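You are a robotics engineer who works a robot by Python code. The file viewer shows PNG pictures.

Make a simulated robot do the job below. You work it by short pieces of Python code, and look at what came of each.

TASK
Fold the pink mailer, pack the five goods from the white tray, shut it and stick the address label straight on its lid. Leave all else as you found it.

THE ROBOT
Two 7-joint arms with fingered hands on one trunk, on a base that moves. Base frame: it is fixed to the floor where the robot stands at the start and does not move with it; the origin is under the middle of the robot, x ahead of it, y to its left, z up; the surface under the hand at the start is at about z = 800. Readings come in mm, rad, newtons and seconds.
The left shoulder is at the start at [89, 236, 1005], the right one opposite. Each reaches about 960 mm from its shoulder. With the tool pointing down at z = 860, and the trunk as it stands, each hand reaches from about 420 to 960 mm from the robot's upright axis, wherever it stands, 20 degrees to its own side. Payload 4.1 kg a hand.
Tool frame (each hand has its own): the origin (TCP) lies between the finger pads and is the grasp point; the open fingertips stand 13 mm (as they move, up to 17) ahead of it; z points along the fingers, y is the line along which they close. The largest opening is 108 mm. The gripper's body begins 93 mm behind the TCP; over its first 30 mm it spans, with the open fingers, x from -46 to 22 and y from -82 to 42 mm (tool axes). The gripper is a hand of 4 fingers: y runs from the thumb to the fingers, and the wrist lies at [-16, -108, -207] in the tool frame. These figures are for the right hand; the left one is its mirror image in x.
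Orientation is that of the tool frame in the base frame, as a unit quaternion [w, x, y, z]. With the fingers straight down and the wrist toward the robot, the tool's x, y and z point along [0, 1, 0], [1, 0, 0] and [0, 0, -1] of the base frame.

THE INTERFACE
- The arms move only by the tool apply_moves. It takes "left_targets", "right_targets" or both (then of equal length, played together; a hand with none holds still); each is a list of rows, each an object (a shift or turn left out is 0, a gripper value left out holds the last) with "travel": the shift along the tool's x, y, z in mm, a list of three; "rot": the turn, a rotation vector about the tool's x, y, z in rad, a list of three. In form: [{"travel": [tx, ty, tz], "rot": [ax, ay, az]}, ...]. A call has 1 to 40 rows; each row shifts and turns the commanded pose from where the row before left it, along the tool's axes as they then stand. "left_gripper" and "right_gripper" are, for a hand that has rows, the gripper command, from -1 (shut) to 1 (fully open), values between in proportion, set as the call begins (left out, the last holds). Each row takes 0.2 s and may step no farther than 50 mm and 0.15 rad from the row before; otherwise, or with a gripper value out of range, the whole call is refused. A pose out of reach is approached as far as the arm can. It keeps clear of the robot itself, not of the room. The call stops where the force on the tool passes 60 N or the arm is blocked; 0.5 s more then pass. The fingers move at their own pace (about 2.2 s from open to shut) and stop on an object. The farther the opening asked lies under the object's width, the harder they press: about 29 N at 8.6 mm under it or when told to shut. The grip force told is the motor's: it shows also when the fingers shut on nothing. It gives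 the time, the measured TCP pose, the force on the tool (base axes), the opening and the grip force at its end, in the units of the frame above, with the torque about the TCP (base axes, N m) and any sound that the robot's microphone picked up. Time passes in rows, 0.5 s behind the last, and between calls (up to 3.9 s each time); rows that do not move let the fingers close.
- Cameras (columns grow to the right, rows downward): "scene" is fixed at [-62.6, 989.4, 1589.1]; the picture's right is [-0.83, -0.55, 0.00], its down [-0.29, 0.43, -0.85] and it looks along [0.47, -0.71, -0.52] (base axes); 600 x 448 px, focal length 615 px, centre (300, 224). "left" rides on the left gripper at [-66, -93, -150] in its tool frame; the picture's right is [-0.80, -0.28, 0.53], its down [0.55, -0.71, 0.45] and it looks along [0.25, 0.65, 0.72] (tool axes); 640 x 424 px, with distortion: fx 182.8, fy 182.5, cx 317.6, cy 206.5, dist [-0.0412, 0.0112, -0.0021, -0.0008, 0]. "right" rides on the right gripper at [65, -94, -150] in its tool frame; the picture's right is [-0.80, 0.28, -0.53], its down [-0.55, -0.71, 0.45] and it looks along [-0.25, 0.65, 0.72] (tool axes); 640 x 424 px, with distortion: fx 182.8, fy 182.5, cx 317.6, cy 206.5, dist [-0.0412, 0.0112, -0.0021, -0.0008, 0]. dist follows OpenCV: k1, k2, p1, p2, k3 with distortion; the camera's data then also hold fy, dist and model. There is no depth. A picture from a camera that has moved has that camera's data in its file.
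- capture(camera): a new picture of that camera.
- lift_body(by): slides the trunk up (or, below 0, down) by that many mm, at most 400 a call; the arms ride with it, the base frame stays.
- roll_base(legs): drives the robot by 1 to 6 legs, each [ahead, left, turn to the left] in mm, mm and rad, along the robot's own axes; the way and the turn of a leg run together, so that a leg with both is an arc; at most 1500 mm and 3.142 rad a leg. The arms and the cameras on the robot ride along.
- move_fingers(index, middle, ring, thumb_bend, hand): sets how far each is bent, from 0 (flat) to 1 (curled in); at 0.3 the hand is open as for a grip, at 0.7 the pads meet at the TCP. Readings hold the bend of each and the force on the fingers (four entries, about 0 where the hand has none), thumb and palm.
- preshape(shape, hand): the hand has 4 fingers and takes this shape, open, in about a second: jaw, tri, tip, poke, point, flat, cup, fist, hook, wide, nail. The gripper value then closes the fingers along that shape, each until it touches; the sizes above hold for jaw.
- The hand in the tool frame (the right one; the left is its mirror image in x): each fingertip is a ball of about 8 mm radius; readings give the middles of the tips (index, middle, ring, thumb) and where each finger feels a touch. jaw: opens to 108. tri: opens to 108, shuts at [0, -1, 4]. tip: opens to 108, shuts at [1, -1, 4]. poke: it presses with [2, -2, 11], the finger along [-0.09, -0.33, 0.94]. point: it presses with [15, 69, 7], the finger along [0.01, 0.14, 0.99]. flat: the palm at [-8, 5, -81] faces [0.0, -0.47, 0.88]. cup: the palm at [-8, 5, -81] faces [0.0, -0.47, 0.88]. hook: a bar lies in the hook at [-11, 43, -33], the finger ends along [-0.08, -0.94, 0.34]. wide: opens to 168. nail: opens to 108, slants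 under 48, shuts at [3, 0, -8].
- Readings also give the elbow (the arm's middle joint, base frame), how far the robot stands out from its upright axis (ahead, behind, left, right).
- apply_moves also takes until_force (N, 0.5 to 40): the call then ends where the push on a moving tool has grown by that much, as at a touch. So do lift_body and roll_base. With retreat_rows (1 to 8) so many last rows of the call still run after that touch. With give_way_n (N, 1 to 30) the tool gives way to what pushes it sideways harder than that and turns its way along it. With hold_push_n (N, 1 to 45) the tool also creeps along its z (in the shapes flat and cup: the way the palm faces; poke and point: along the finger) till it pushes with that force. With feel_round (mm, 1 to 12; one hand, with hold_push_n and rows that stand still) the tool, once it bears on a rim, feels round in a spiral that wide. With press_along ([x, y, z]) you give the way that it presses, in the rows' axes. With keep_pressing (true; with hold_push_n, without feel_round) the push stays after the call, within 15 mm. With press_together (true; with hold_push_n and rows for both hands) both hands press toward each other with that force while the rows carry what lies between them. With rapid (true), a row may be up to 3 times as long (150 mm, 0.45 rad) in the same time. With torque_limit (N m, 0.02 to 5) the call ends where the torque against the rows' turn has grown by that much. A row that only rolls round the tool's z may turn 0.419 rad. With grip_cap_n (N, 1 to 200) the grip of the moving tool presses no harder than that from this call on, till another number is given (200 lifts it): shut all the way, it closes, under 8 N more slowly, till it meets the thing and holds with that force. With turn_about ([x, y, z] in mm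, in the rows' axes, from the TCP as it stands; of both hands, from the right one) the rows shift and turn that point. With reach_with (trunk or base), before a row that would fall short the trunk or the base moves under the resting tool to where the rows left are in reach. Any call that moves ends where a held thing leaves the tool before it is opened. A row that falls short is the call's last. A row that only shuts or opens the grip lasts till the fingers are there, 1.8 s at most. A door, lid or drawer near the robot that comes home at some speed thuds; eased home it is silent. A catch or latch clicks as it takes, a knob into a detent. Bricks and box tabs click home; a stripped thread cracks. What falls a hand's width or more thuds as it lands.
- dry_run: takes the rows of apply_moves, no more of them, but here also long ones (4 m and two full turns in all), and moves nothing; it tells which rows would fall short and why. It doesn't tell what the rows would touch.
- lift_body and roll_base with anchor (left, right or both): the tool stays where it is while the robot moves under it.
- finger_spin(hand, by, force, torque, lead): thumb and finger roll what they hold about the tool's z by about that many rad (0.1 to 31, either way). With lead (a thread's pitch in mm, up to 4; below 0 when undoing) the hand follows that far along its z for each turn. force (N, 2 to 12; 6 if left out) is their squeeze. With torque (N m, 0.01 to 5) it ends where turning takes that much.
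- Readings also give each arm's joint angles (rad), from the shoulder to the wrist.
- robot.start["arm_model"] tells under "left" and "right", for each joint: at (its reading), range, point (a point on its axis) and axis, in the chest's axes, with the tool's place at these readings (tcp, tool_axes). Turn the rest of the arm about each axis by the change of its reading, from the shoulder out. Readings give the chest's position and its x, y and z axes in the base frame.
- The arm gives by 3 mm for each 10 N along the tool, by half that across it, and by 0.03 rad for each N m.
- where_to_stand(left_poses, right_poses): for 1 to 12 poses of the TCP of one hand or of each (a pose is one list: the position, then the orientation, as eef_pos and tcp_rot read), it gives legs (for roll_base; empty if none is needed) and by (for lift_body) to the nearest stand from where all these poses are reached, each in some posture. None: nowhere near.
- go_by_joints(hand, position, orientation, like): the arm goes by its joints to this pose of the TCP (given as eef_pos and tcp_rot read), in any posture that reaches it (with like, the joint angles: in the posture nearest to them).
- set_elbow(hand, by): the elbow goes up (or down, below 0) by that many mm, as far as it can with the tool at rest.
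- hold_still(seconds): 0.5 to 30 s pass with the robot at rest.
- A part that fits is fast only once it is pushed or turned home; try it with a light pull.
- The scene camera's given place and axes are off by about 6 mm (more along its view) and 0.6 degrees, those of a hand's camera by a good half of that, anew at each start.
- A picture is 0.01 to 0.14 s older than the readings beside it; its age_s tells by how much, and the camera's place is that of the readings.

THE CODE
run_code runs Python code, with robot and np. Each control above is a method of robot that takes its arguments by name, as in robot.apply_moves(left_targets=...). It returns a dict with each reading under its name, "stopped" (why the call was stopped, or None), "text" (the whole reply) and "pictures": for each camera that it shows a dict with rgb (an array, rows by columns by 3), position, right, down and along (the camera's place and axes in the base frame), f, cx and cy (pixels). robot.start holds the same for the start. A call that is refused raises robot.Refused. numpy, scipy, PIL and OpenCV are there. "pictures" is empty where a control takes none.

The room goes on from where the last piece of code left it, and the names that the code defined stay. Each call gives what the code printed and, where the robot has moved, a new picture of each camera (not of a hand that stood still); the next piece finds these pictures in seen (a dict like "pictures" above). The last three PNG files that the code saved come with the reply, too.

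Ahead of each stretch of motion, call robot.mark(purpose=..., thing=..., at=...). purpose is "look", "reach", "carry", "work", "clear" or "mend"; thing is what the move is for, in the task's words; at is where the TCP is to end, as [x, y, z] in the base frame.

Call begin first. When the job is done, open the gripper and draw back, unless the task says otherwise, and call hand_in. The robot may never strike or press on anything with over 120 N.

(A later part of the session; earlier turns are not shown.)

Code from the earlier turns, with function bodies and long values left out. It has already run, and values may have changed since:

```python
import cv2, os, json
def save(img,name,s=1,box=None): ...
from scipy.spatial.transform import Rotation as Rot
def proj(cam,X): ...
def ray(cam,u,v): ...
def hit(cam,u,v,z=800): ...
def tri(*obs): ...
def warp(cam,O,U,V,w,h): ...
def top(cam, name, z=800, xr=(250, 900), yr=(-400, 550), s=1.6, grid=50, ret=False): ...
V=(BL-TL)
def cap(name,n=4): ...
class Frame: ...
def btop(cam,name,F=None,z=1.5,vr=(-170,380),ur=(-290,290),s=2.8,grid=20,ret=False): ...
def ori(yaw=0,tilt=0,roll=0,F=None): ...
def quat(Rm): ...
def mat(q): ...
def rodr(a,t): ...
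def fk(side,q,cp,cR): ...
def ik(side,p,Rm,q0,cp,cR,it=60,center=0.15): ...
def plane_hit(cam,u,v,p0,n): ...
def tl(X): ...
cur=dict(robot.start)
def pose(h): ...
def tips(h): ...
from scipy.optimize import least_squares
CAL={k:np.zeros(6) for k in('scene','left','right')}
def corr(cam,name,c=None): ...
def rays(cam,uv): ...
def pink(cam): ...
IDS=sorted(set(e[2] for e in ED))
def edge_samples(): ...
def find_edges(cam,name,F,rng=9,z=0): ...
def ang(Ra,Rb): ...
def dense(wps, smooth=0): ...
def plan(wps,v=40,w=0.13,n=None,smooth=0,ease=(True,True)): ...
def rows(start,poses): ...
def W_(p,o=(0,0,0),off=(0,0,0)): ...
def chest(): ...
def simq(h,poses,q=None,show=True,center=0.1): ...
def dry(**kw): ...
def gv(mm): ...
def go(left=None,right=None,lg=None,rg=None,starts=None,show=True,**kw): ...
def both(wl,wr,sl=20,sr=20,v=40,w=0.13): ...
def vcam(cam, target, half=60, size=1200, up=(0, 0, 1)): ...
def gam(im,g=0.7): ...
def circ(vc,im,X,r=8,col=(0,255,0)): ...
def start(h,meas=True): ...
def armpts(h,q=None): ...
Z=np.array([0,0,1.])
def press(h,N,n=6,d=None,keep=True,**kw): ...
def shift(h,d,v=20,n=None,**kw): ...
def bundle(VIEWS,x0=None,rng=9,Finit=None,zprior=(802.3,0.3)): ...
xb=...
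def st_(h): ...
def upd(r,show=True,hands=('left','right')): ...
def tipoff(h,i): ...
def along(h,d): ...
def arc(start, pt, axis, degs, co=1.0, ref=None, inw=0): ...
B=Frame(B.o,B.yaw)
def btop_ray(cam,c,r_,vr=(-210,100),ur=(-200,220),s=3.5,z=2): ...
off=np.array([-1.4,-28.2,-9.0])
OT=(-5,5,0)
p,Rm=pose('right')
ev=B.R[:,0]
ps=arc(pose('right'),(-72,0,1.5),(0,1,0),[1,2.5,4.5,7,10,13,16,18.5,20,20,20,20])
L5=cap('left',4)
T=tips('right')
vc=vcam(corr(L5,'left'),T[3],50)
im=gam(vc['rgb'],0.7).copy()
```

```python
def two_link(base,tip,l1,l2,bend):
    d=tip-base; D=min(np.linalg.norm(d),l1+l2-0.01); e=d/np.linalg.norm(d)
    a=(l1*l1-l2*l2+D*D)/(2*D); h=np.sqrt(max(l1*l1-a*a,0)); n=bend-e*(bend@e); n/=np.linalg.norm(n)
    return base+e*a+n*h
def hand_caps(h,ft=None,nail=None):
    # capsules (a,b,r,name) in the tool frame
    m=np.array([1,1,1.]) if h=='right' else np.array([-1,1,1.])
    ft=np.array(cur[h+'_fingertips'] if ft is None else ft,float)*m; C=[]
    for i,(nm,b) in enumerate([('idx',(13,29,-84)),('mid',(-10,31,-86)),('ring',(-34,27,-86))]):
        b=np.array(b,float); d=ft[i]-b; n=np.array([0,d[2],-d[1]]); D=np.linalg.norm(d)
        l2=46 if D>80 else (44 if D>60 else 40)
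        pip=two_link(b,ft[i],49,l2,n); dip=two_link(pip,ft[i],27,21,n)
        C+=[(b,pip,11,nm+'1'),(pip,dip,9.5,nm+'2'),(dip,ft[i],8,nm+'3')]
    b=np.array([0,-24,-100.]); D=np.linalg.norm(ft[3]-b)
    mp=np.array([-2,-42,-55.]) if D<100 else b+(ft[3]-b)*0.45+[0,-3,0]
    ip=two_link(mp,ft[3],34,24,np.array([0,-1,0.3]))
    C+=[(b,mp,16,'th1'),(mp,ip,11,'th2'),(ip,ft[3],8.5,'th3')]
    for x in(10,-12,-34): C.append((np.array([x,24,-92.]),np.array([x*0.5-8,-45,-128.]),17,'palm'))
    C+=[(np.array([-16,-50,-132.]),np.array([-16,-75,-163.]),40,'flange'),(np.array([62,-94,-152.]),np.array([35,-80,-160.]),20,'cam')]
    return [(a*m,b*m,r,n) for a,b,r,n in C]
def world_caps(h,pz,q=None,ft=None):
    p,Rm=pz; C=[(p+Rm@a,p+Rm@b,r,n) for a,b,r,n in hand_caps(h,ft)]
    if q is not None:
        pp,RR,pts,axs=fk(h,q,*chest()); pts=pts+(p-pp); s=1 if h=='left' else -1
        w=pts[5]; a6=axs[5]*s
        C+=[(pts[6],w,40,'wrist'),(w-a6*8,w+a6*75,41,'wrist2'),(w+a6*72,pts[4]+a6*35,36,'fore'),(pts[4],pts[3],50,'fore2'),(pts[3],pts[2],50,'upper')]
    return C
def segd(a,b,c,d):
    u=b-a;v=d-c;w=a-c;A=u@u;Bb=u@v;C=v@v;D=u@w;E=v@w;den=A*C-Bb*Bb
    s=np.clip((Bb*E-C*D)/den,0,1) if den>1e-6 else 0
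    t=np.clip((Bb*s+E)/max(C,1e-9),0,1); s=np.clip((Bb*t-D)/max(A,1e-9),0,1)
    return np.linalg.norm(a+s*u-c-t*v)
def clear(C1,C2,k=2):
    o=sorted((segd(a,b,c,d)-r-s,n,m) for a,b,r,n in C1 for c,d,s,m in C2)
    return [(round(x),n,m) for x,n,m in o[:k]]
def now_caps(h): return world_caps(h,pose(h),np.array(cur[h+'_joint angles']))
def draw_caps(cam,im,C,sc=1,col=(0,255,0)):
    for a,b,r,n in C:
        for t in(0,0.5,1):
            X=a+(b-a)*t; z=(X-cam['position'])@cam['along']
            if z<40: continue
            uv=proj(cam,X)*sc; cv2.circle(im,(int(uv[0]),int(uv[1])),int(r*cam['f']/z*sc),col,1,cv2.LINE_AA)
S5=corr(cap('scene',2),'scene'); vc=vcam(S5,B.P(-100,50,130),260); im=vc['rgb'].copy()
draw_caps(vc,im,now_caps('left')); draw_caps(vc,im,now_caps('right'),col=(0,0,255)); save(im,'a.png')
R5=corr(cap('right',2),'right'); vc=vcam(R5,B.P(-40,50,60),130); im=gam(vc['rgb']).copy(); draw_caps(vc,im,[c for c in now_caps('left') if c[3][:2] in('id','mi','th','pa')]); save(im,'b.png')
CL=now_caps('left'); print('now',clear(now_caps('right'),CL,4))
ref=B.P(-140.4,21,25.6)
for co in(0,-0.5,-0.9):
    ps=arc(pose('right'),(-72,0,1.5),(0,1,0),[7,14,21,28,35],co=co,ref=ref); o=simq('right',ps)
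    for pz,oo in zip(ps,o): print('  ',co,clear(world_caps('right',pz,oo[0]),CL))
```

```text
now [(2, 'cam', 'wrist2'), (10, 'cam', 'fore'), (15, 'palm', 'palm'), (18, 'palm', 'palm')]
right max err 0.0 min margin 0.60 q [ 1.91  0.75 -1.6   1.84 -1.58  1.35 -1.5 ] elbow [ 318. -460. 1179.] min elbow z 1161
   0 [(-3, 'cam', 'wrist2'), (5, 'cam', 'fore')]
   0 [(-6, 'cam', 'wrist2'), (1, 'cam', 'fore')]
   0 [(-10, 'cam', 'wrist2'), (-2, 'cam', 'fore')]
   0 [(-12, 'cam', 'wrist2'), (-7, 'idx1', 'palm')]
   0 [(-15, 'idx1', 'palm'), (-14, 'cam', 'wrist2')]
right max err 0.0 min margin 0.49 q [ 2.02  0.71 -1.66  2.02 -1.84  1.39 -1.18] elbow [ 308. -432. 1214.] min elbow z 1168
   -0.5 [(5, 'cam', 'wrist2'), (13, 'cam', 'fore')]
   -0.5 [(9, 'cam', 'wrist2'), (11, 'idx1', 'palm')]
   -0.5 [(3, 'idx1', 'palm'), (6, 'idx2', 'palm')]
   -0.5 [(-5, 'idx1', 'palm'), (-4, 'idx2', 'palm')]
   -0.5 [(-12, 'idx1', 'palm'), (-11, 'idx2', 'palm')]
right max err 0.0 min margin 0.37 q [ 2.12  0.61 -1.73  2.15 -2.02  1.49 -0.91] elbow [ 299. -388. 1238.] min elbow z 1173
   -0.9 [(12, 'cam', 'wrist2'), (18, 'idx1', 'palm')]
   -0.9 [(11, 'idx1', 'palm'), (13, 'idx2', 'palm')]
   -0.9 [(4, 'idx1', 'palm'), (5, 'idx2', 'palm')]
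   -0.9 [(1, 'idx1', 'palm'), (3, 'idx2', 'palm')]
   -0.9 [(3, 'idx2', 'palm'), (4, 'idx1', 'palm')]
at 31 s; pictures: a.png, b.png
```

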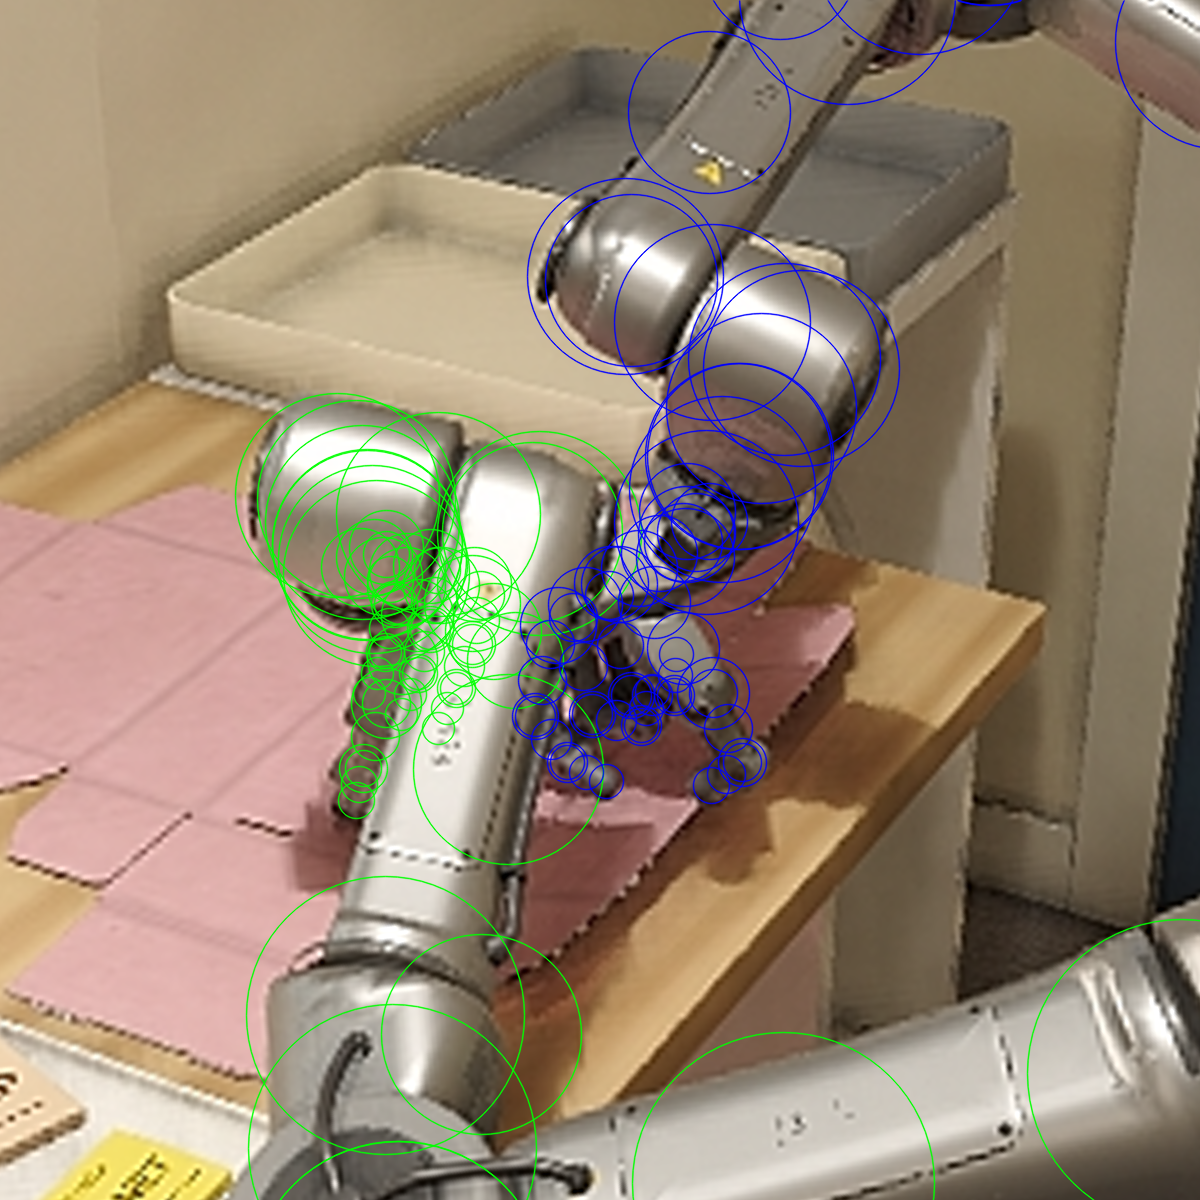

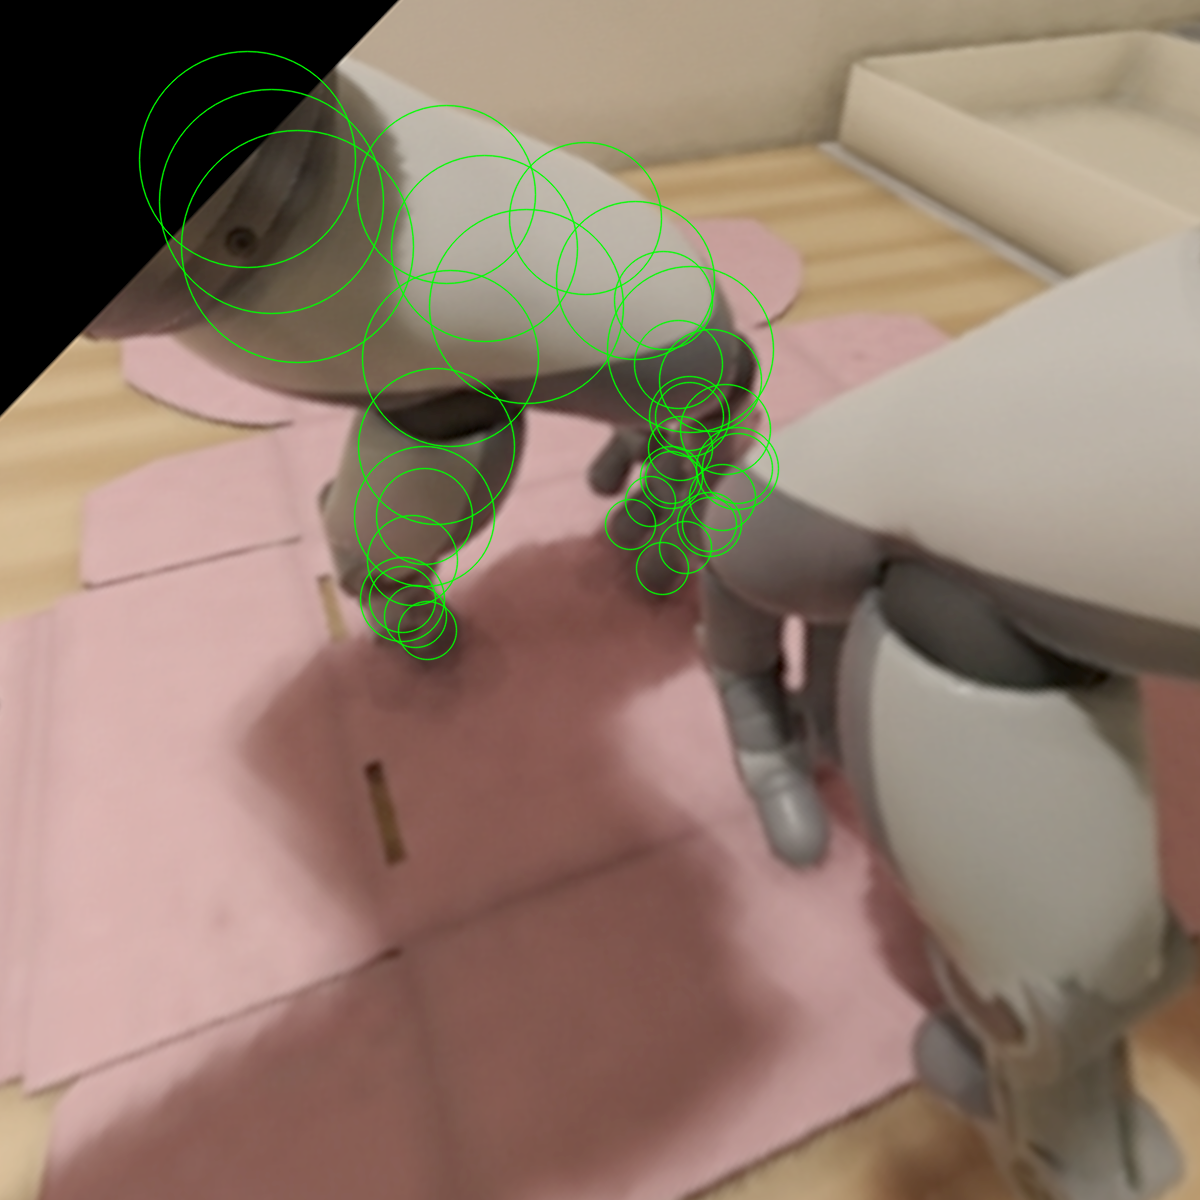

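```python
def moment(h,pt,axis):
    # moment the hand puts on the panel about the hinge, from the wrist sensor's force at the thumb/finger touch
    F=-np.array(cur.get(h+'_mean force',cur[h+'_contact_force'])); p,Rm=pose(h); a=B.R@np.array(axis,float)
    for t in (cur.get(h+'_touch') or []):
        if t is not None:
            X=p+Rm@np.array(t); rr=X-B.P(pt); rr-=a*(rr@a); print('   r %.1f ang %.1f M %.3f radial %.1f'%(np.linalg.norm(rr),np.degrees(np.arcsin(np.clip(rr[2]/np.linalg.norm(rr),-1,1))),np.cross(rr,F)@a/1000,-F@rr/np.linalg.norm(rr)))
ps=arc(pose('right'),(-72,0,1.5),(0,1,0),[1.5,4,7,10,13,15,16,16,16,16],co=-1.0,ref=ref,inw=-0.5)
r=go(right=ps); moment('right',(-72,0,1.5),(0,1,0))
print(cur['right_fingertips'],np.array(cur['left_contact_force'])@B.R, clear(now_caps('right'),now_caps('left')))
L5=cap('left',3); T=tips('right')
vc=vcam(corr(L5,'left'),T[3],50); im=gam(vc['rgb'],0.7).copy(); circ(vc,im,T[3]); save(im,'a.png')
```

```text
t 31.4 stopped: stopped in row 2 (right hand): the held thing left the tool; the commanded pose is now the measured one | 
  right box [-111.5   22.3   18.1] F [ 0.3 -0.7 -0.5] w 39.3 g 0.1 ff [0.1, 0.0, 0.0, 0.0, 0.0, 0.1]
  tips [[-83.5, 20.9, 18.7], [-136.0, 23.5, 33.3]] touch None [] mean [0. 0. 0.]
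   right rows 10 meas-aim [ -4.8  -0.4 -24.5] deg 16.01
[[0.8, 26.9, -7.9], [-8.7, -3.4, -50.9], [-27.4, -7.3, -60.2], [-1.1, -27.6, -8.3]] [ 4.15040598 -0.27226859 23.8       ] [(-1, 'cam', 'wrist2'), (6, 'cam', 'fore')]
at 31 s; pictures: scene, right, a.png
```

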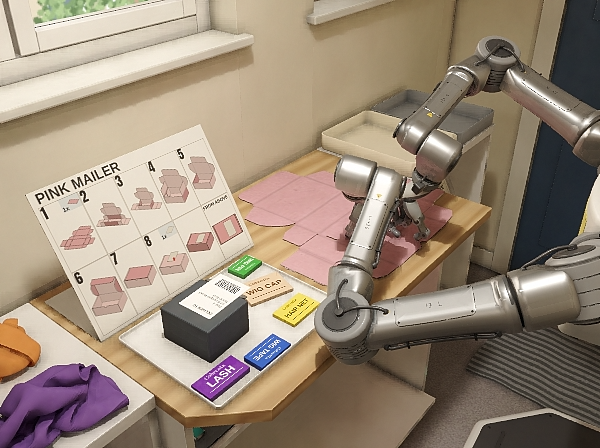

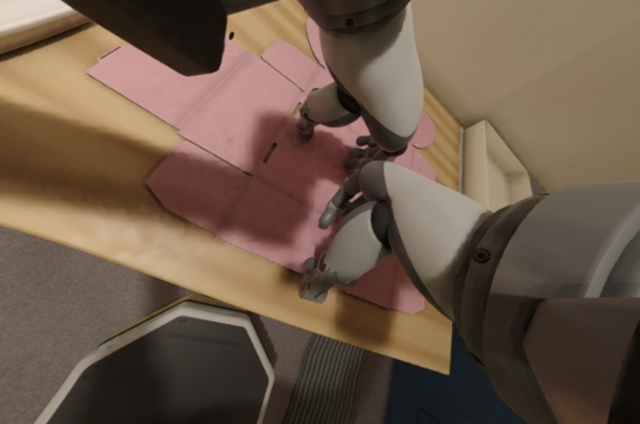

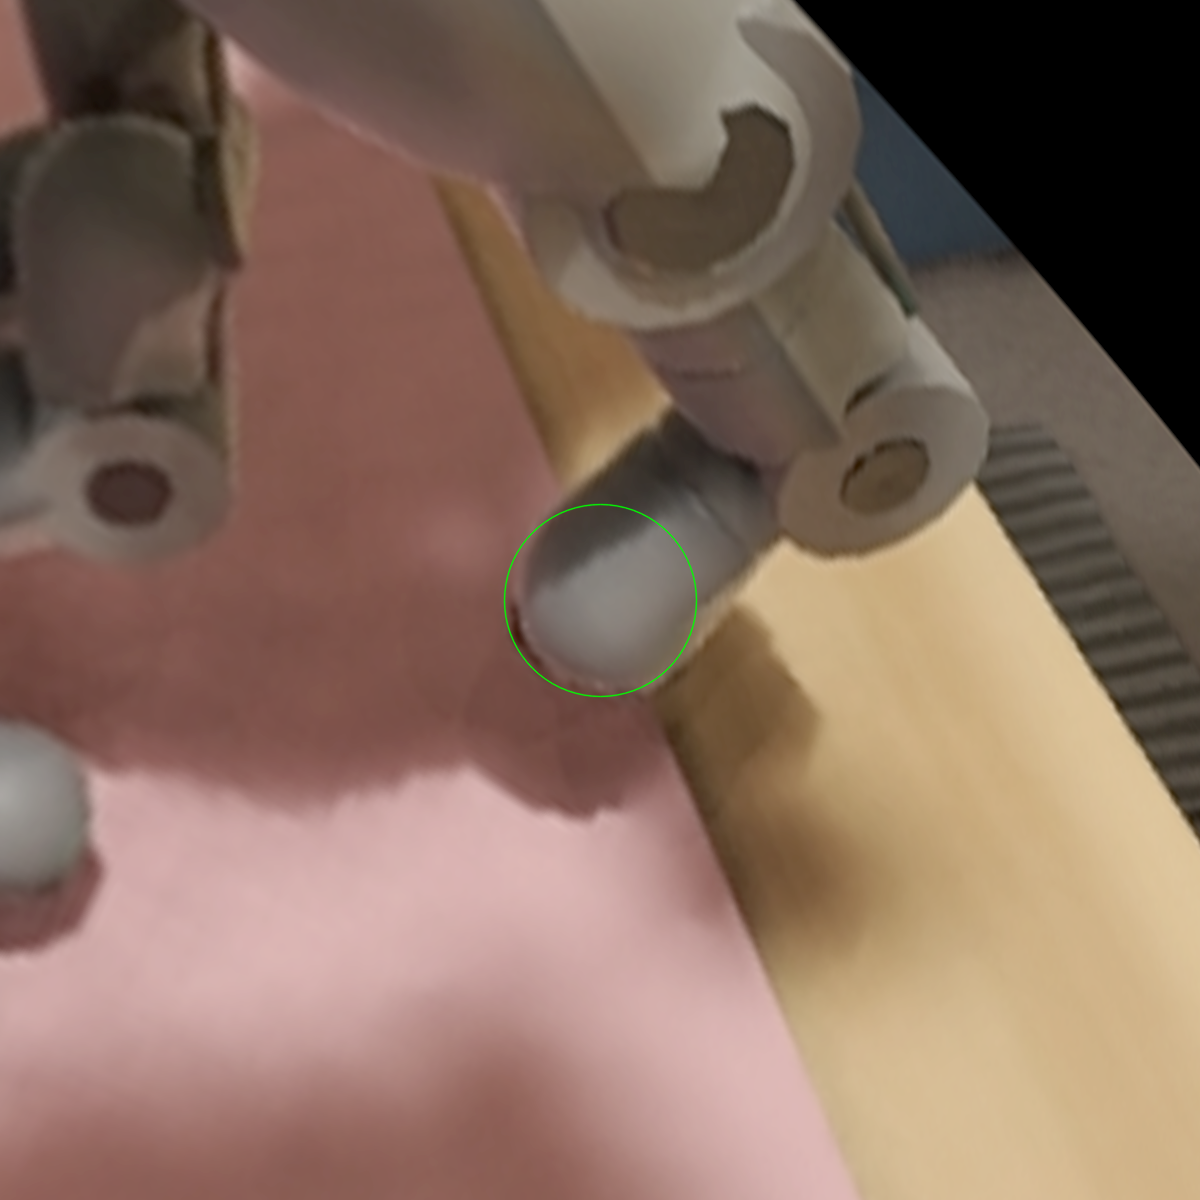

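```python
TH=2.3
ear=[(77,113.5),(77,182.5),(131,182.5),(142.5,160),(145,113.5)]
dust=[(149.5,106.5),(152,120),(160,134),(175,149),(195,163),(215,170),(264,170),(286,106.5)]
def mir(P_,sv=1,su=1): return [(a*sv,b*su) for a,b in P_]
# name: (parent, hinge point (v,u), axis, polygon)
PAN={'floor':(None,None,None,[(-74,-116),(-74,116),(74,116),(74,-116)]),
'front':('floor',(-74,0),(0,1,0),[(-74,-113.5),(-147,-113.5),(-147,-11),(-139,-8),(-136,0),(-139,8),(-147,11),(-147,113.5),(-74,113.5)]),
'back':('floor',(74,0),(0,-1,0),[(74,-113.5),(147.5,-113.5),(147.5,113.5),(74,113.5)]),
'lid':('back',(147.5,0),(0,-1,0),[(147.5,-106.5),(292,-106.5),(292,106.5),(147.5,106.5)]),
'tuck':('lid',(292,0),(0,-1,0),[(292,-101),(340,-101),(353,-94),(358.5,-78),(358.5,78),(353,94),(340,101),(292,101)])}
for s,su in(('L',1),('R',-1)):
    PAN['eF'+s]=('front',(0,113.5*su),(su,0,0),mir(ear,-1,su)); PAN['eB'+s]=('back',(0,113.5*su),(su,0,0),mir(ear,1,su))
    PAN['dust'+s]=('lid',(0,106.5*su),(su,0,0),mir(dust,1,su))
    PAN['out'+s]=('floor',(0,116*su),(su,0,0),mir([(-75,116),(-75,189.5),(75,189.5),(75,116)],1,su))
    PAN['top'+s]=('out'+s,(0,189.5*su),(su,0,0),mir([(-71.5,189.5),(-71.5,196.5),(71.5,196.5),(71.5,189.5)],1,su))
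    PAN['in'+s]=('top'+s,(0,196.5*su),(su,0,0),mir([(-71.5,196.5),(-68.5,267),(68.5,267),(71.5,196.5)],1,su))
ANG={k:0.0 for k in PAN if k!='floor'}; HZ=1.15
def panT(A=None,F=None):
    A=A or ANG; F=F or B; T={'floor':(F.R,F.o)}
    for k,(par,hp,ax,poly) in PAN.items():
        if par is None: continue
        Rp,tp=T[par]; Q=rodr(np.array(ax,float),np.radians(A[k])); c=np.array([hp[0],hp[1],HZ]); T[k]=(Rp@Q,Rp@(c-Q@c)+tp)
    return T
def panP(k,pt,A=None,F=None,z=None):
    Rm,t=panT(A,F)[k]; pt=np.atleast_2d(np.array(pt,float)); X=np.c_[pt,np.full(len(pt),HZ if z is None else z)]@Rm.T+t; return X[0] if len(X)==1 else X
SLOTS=[[(v0,u0),(v1,u0),(v1,u1),(v0,u1)] for v0,v1 in((-54.5,-24),(24,54.5)) for u0,u1 in((107.3,112),(-107.3,-112))]
def overlay(cam,im,A=None,F=None,col=(0,255,255),only=None):
    T=panT(A,F)
    for k,poly in [(k,v[3]) for k,v in PAN.items()]+[('floor',s) for s in SLOTS]:
        if only and k not in only: continue
        Rm,t=T[k]; P_=np.array(poly+[poly[0]],float); P_=np.vstack([np.linspace(a,b,8) for a,b in zip(P_[:-1],P_[1:])])
        X=np.c_[P_,np.full(len(P_),HZ)]@Rm.T+t; uv=proj(cam,X); ok=((X-cam['position'])@cam['along']>15)&(np.abs(uv).max(1)<4000)
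        for i in range(len(uv)-1):
            if ok[i] and ok[i+1] and i%2==0: cv2.line(im,tuple((uv[i]*8).astype(int)),tuple((uv[i+1]*8).astype(int)),col,1,cv2.LINE_AA,3)
    return im
def look(names=('scene','left','right'),n=3):
    global V
    V={k:corr(cap(k,n),k) for k in names}; return V
def show(name,target,half,fn,g=0.75,ov=True,size=1200,**kw):
    vc=vcam(V[name],B.P(target),half,size); im=gam(vc['rgb'],g).copy()
    if ov: overlay(vc,im,**kw)
    if fn: save(im,fn)
    vc['im']=im; return vc
B=Frame(B.o+[2.2,-1.0,0],B.yaw+1.0)
look(); ANG['front']=6
va=show('left',(-100,0,0),110,'a.png'); vb=show('right',(-110,70,0),110,'b.png'); vs=show('scene',(-60,0,0),260,'c.png')
```

```text
at 31 s; pictures: a.png, b.png, c.png
```

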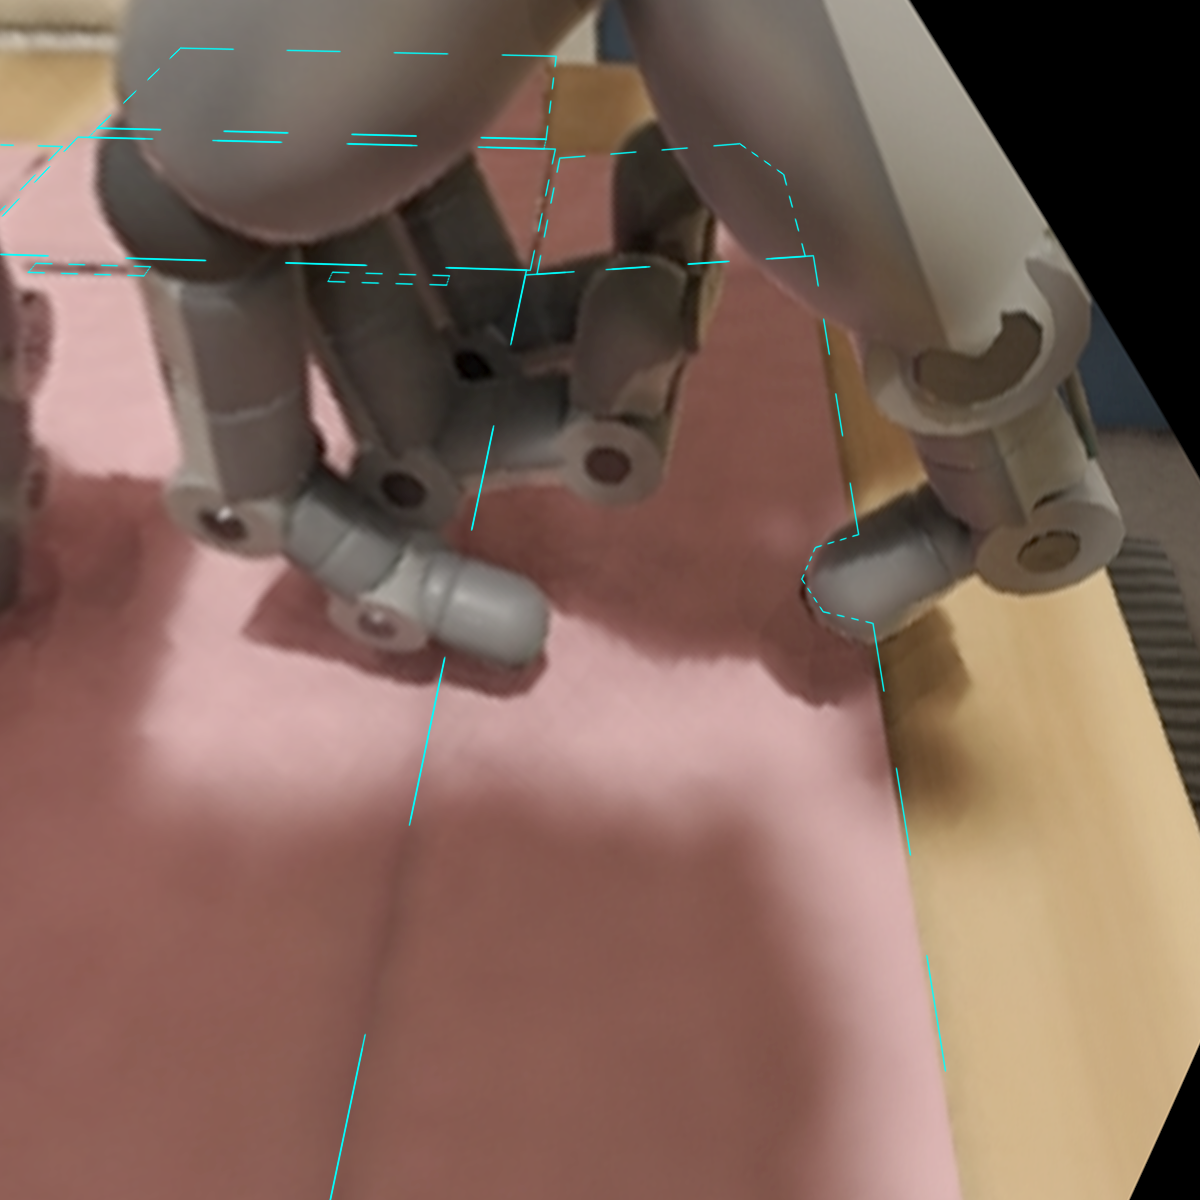

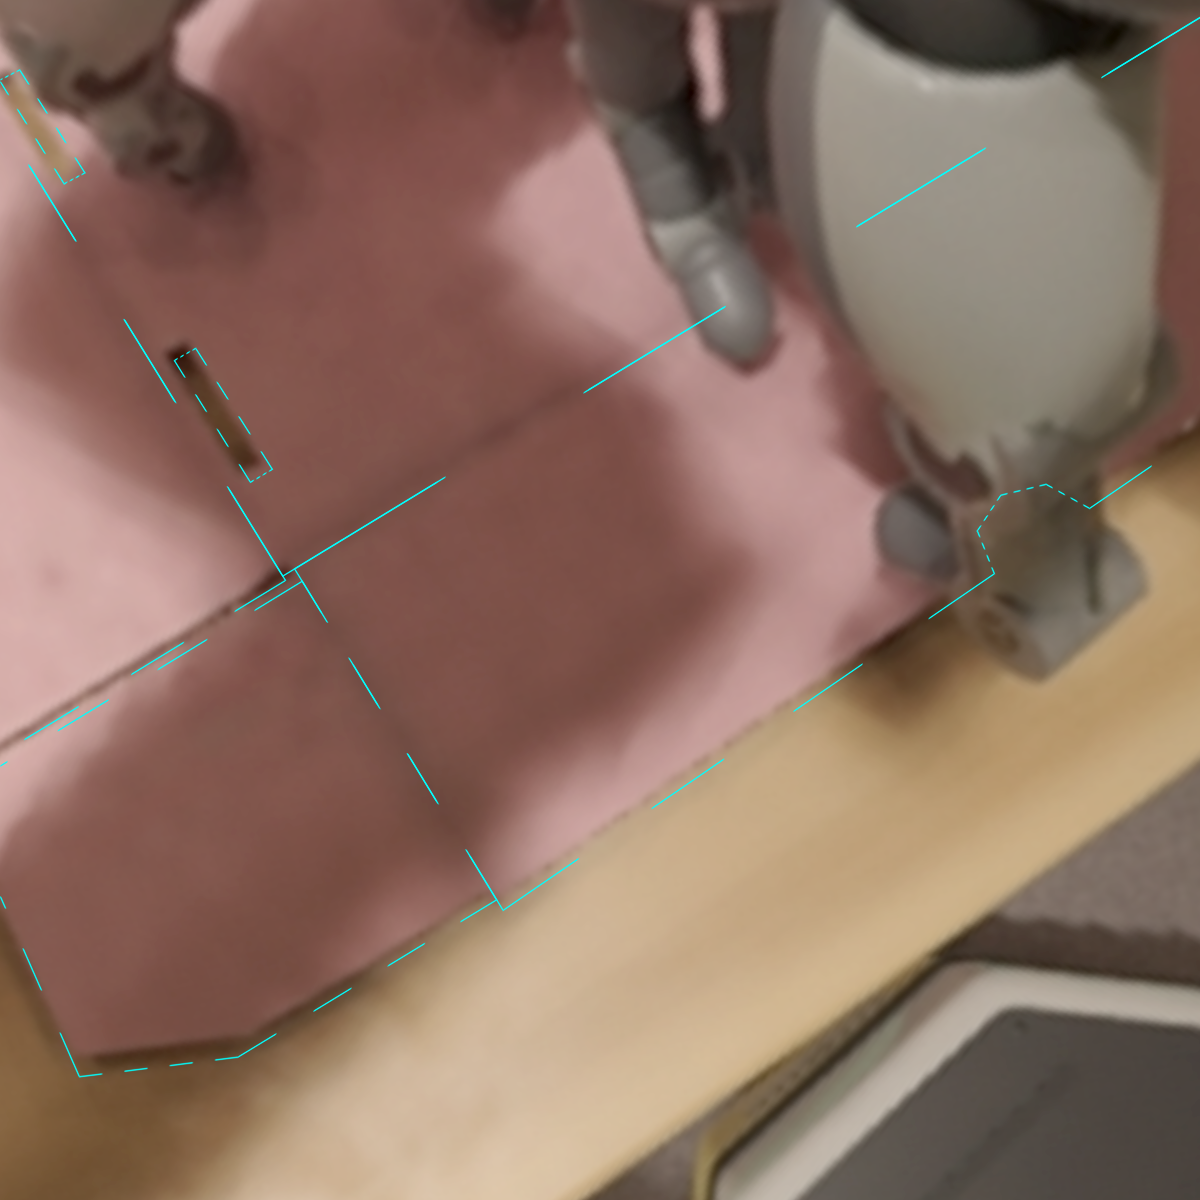

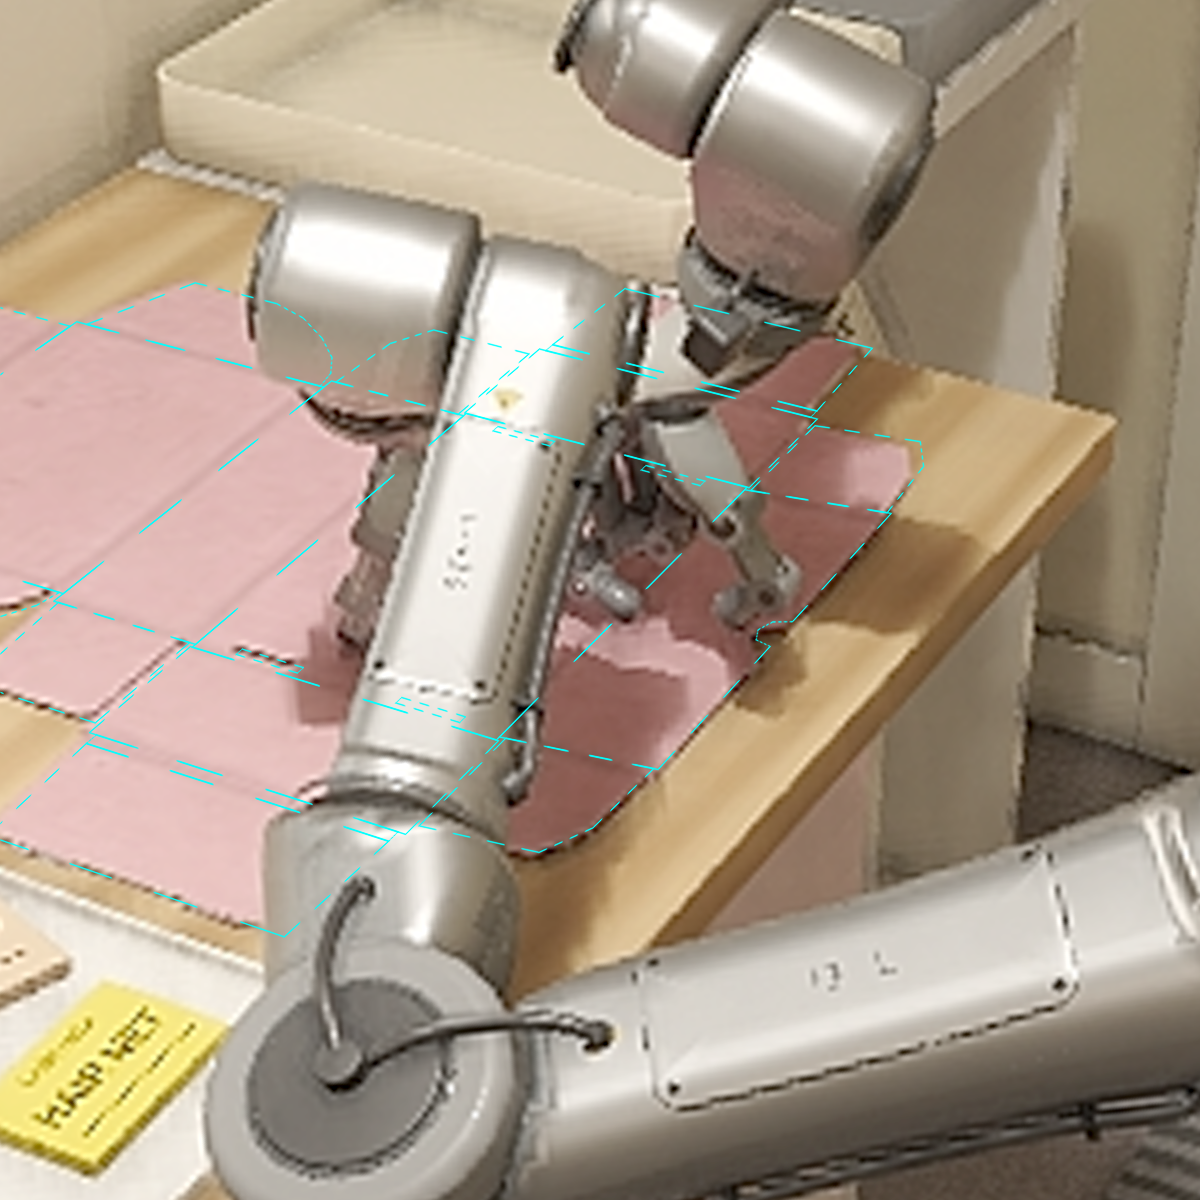

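```python
ANG['front']=1.5
robot.mark(purpose='carry',thing='pink mailer',at=list(np.round(pose('left')[0]+[-143,19,0])))
r=press('left',11,3)
p0,Rl0=pose('left'); Bold=B
r=upd(robot.roll_base(legs=[[-143.2,29.5,-0.0175]])); print(r['text'])
p1,Rl1=pose('left'); dy=np.degrees(Rot.from_matrix(Rl1@Rl0.T).as_rotvec()[2]); print(p1-p0,dy)
Q=Rot.from_euler('z',dy,degrees=True).as_matrix(); o=p1+Q@(B.o-p0); o[2]=800; B=Frame(o,B.yaw+dy)
look(); btop(V['left'],'a.png',z=2,vr=(-170,200),ur=(-290,290),s=2.6,grid=10); vs=show('scene',(40,0,0),330,'c.png')
```

```text
t 32.4 stopped: None | 
  left box [ 9.4 48.2 17. ] F [-0.2  0.6 10.2] w 55.7 g 0.1 ff [4.8, 0.1, 0.1, 0.1, 5.3, 0.0]
  tips [[7.0, 12.1, 11.2], [7.4, 84.6, 13.6]] touch [[-13.3, 36.8, 13.2], None, None, [-0.9, -41.2, 13.6]] [[5.2, 9.6, 2.8], [6.5, 88.6, 1.5]] mean [ 2.35  0.3  14.87]
   left rows 3 meas-aim [-0.3 -0.   0.5] deg 0.58
t 34.3 stopped: None | 
  left box [-134.    55.    17.7] F [ 0.4  0.2 11.1] w 56.2 g 0.1 ff [6.2, 0.0, 0.0, 0.1, 7.3, 0.1]
  right box [-258.3   35.1   19. ] F [0.2 0.9 0. ] w 39.6 g 0.0 ff [0.0, 0.0, 0.0, 0.1, 0.0, 0.1]
  tips [[-136.1, 19.3, 12.8], [-133.7, 92.5, 13.9]] touch [[-12.4, 37.6, 13.1], None, None, [-0.1, -40.8, 12.0]] [[-137.9, 15.9, 3.7], [-135.7, 95.2, 4.0]] mean [0. 0. 0.]
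  tips [[-230.4, 32.7, 19.7], [-282.8, 37.2, 34.2]] touch None [] mean [0. 0. 0.]
time: 34.3
left_eef_pos: [362.0, -110.4, 817.7]
left_tcp_rot: [0.023, 0.991, 0.019, 0.132]
left_contact_force: [0.4, 0.2, 11.1]
left_torque: [-0.11, 0.06, -0.2]
left_gripper_width: 56.2
left_gripper_force: 0.1
left_shape: jaw
left_bend: [0.49, 0.49, 0.49, 0.48]
left_finger forces: [6.2, 0.0, 0.0, 0.1, 7.3, 0.1]
left_fingertips: [[-7.8, 34.9, 4.8], [9.7, 35.6, 4.2], [27.4, 35.1, -0.1], [4.0, -37.4, 3.1]]
left_touch: [[-12.4, 37.6, 13.1], -, -, [-0.1, -40.8, 12.0]]
left_joint angles: [1.033, 0.656, -0.761, 2.03, 1.225, -1.269, -0.222]
left_elbow: [176.1, 288.0, 878.2]
right_eef_pos: [236.4, -119.5, 819.0]
right_tcp_rot: [-0.093, 0.769, 0.626, -0.092]
right_contact_force: [0.3, 0.9, 0.0]
right_torque: [0.01, 0.0, -0.01]
right_gripper_width: 39.6
right_gripper_force: 0.0
right_shape: nail
right_bend: [0.62, 0.93, 0.95, 0.28]
right_finger forces: [0.0, 0.0, 0.0, 0.1, 0.0, 0.1]
right_fingertips: [[0.8, 26.9, -7.9], [-8.7, -3.4, -50.9], [-27.4, -7.3, -60.2], [-1.1, -27.6, -8.3]]
right_joint angles: [1.845, 0.733, -1.569, 1.934, -1.667, 1.377, -1.37]
right_elbow: [183.6, -431.2, 1154.1]
trunk travel left (down, up): [-503.0, 437.0]
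robot x, y, heading: [-247.8, -99.7, -0.019]
stands out: [648.0, 289.0, 472.0, 396.0]
chest position: [-245.5, -99.3, 995.3]
chest axes: [[0.9998, -0.0171, -0.0034], [0.0171, 0.9999, -0.0004], [0.0034, 0.0004, 1.0]]
[-142.2   19.1    0.7] -1.1349006249020968
at 34 s; pictures: scene, right, left, a.png, c.png
```

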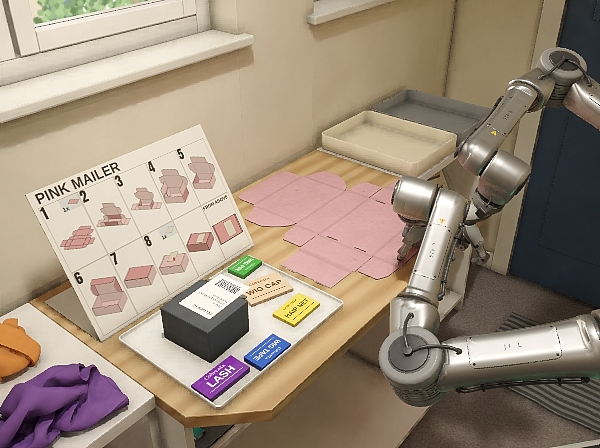

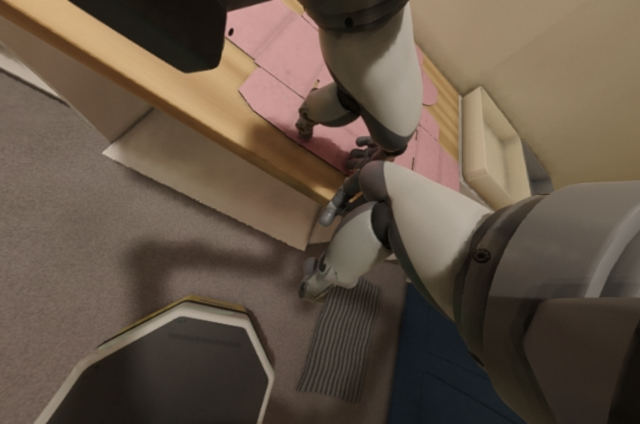

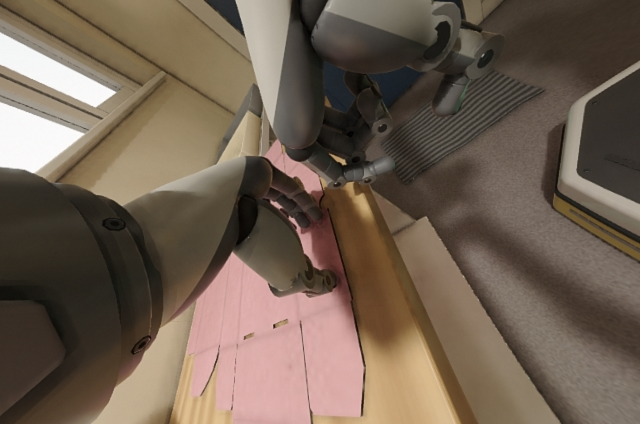

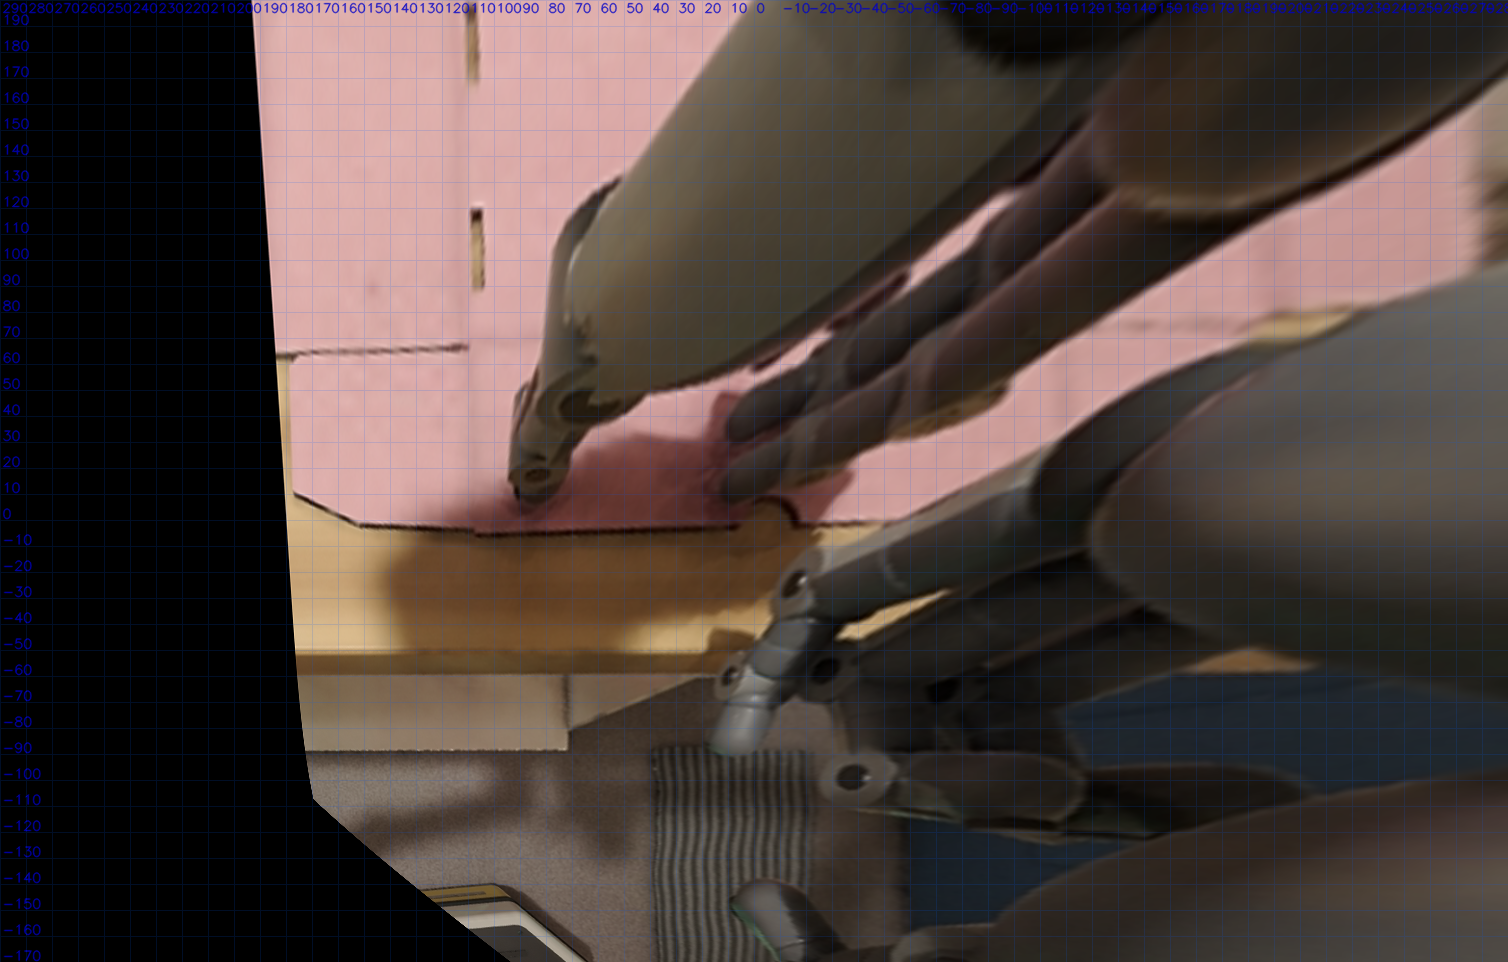

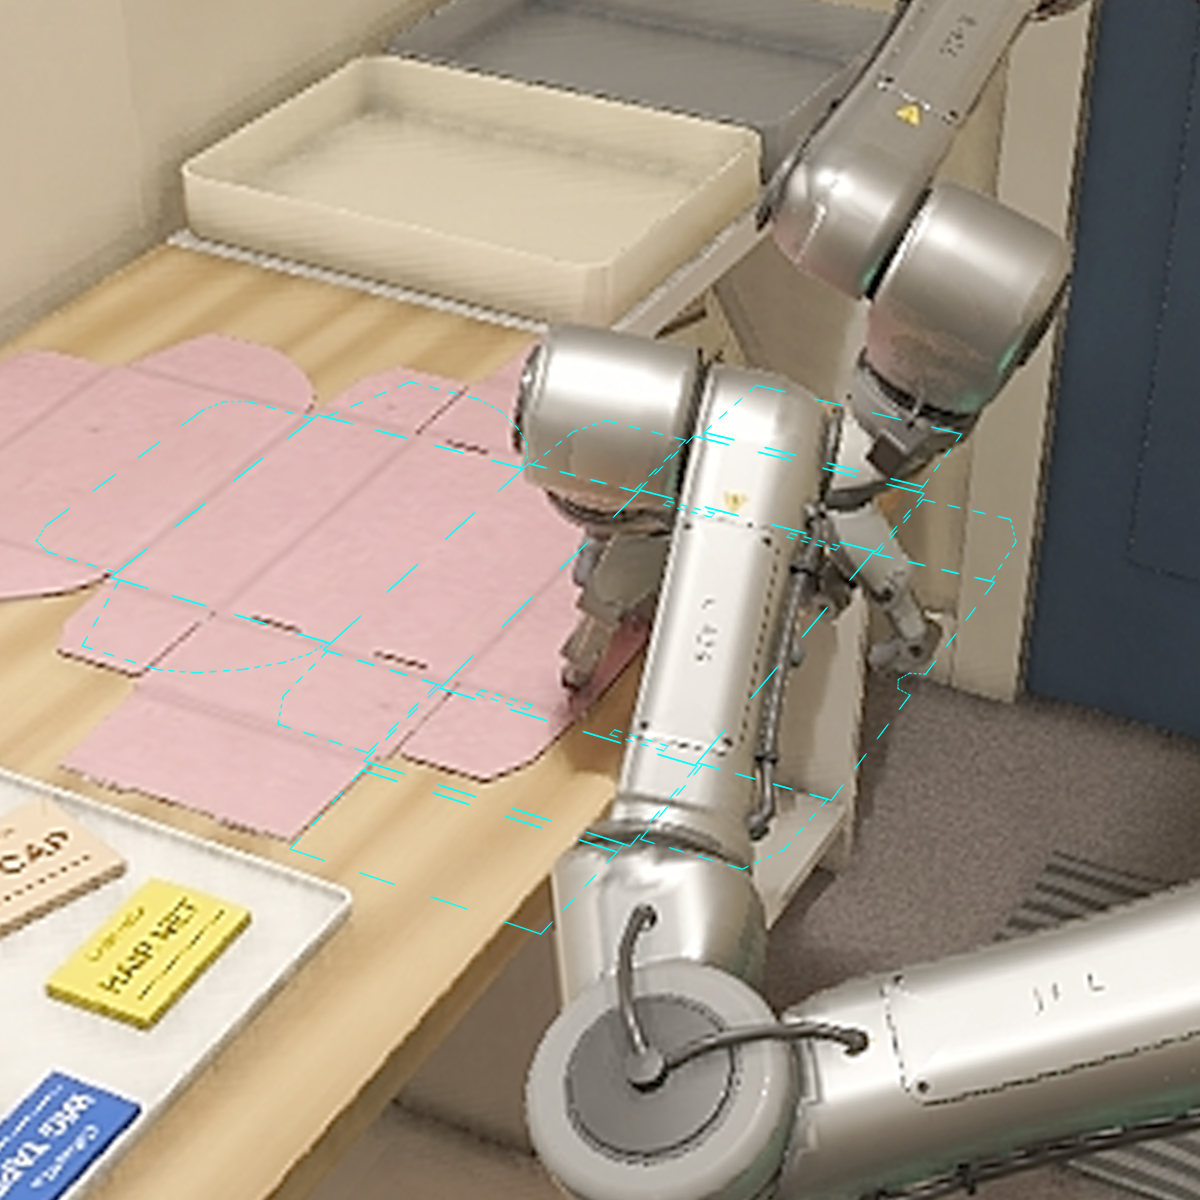

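```python
Btgt=B; B=Bold
def fit_flat(cams,F,rng=7,z=2.3,skip=()):
    for it in range(2):
        pts=[]
        for name,cam in cams.items():
            sv=CAL[name]; CAL[name]=np.zeros(6); e=[a for a in find_edges(cam,name,F,rng,z) if IDS[a[3]] not in skip]; CAL[name]=sv
            for uv,p,n,i,sc in e: pts.append((hit(cam,uv[0],uv[1],800+z),p,n,min(sc,1.2),xb[25+i],name))
        X=np.array([a[0] for a in pts]);p=np.array([a[1] for a in pts]);n=np.array([a[2] for a in pts]);w=np.array([a[3] for a in pts]);of=np.array([a[4] for a in pts])
        f=lambda x:(((Frame([x[0],x[1],800],x[2]).inv(X)[:,:2]-p)*n).sum(1)-of)*w
        s=least_squares(f,[F.o[0],F.o[1],F.yaw],loss='soft_l1',f_scale=0.7); F=Frame([s.x[0],s.x[1],800],s.x[2]); rng=4
    print({k:sum(a[5]==k for a in pts) for k in cams},np.round(s.x,2),'rms',round(float(np.sqrt(np.mean(s.fun**2))),2)); return F
print(B.o,B.yaw)
for k in('left','right'): fit_flat({k:V[k]},B)
B=fit_flat({k:V[k] for k in('left','right')},B)
TAB=Frame([xb[0],xb[1],800],xb[3])   # table frame: front edge at v=-191
print('blank in table frame',np.round(TAB.inv(B.o),1),B.yaw-TAB.yaw)
def rod(beta,slant=30,az=0,F=None):
    F=F or B; s=np.radians(slant); z=np.array([0,np.cos(s),-np.sin(s)]); d=np.array([0,-np.sin(s),-np.cos(s)]); b=np.radians(beta)
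    y=np.cos(b)*np.array([1,0,0.])+np.sin(b)*d
    return F.R@Rot.from_euler('z',az,degrees=True).as_matrix()@np.stack([np.cross(y,z),y,z],1)
IDX=np.array([0.4,56.7,3.4])
DR=-(191-50)-TAB.inv(B.o)[0]; print('drag',DR)
wl=[W_((-135,50,45),(-70,0,10)),W_((-75,5,45),(-10,-4,0)),W_((-72,-8,22),(0,-4,0))]
wr=[W_((-290,-20,60),(0,-10,15)),W_((-200,-170,110),(0,0,40)),W_((225+DR,-200,62),rod(35),IDX)]
a,b=both(wl,wr,sl=12,sr=30)
oa=simq('left',a); ob=simq('right',b); dry(left=a,right=b)
print([clear(world_caps('left',x,p[0]),world_caps('right',y,q[0]),1)[0] for x,y,p,q in zip(a,b,oa,ob)])
```

```text
[ 490.73853401 -176.68097405  800.        ] -4.9355342438292364
{'left': 32} [ 490.01 -173.42   -4.84] rms 0.49
{'right': 26} [ 489.99 -176.53   -4.61] rms 0.3
{'left': 32, 'right': 25} [ 490.56 -175.66   -4.33] rms 0.65
blank in table frame [2.  0.2 0. ] 1.606818557407042
drag -143.00648984453463
left max err 0.0 min margin 0.50 q [ 1.51  0.5  -1.31  1.73  0.99 -1.47  1.5 ] elbow [ 228.  173. 1016.] min elbow z 888
right max err 0.0 min margin 0.25 q [ 1.28  1.18 -1.25  1.21 -1.03  0.82 -2.1 ] elbow [  90. -625. 1028.] min elbow z 1028
every row is in reach
left fingertips at the last pose, as now bent (base frame): [[452.0, -188.0, 813.0], [454.0, -170.0, 814.0], [456.0, -153.0, 818.0], [381.0, -171.0, 820.0]]
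right fingertips at the last pose, as now bent (base frame): [[533.0, -380.0, 883.0], [499.0, -410.0, 912.0], [485.0, -423.0, 907.0], [488.0, -362.0, 910.0]]
[(14, 'wrist2', 'cam'), (37, 'palm', 'palm'), (59, 'idx1', 'idx1'), (75, 'palm', 'idx1'), (91, 'palm', 'idx1'), (114, 'palm', 'idx1'), (136, 'palm', 'idx2'), (152, 'palm', 'idx2'), (157, 'palm', 'idx3'), (155, 'idx1', 'idx3'), (153, 'palm', 'th3'), (149, 'palm', 'th3'), (148, 'palm', 'th3'), (149, 'palm', 'th2'), (151, 'palm', 'th2')]
at 34 s; pictures: scene
```

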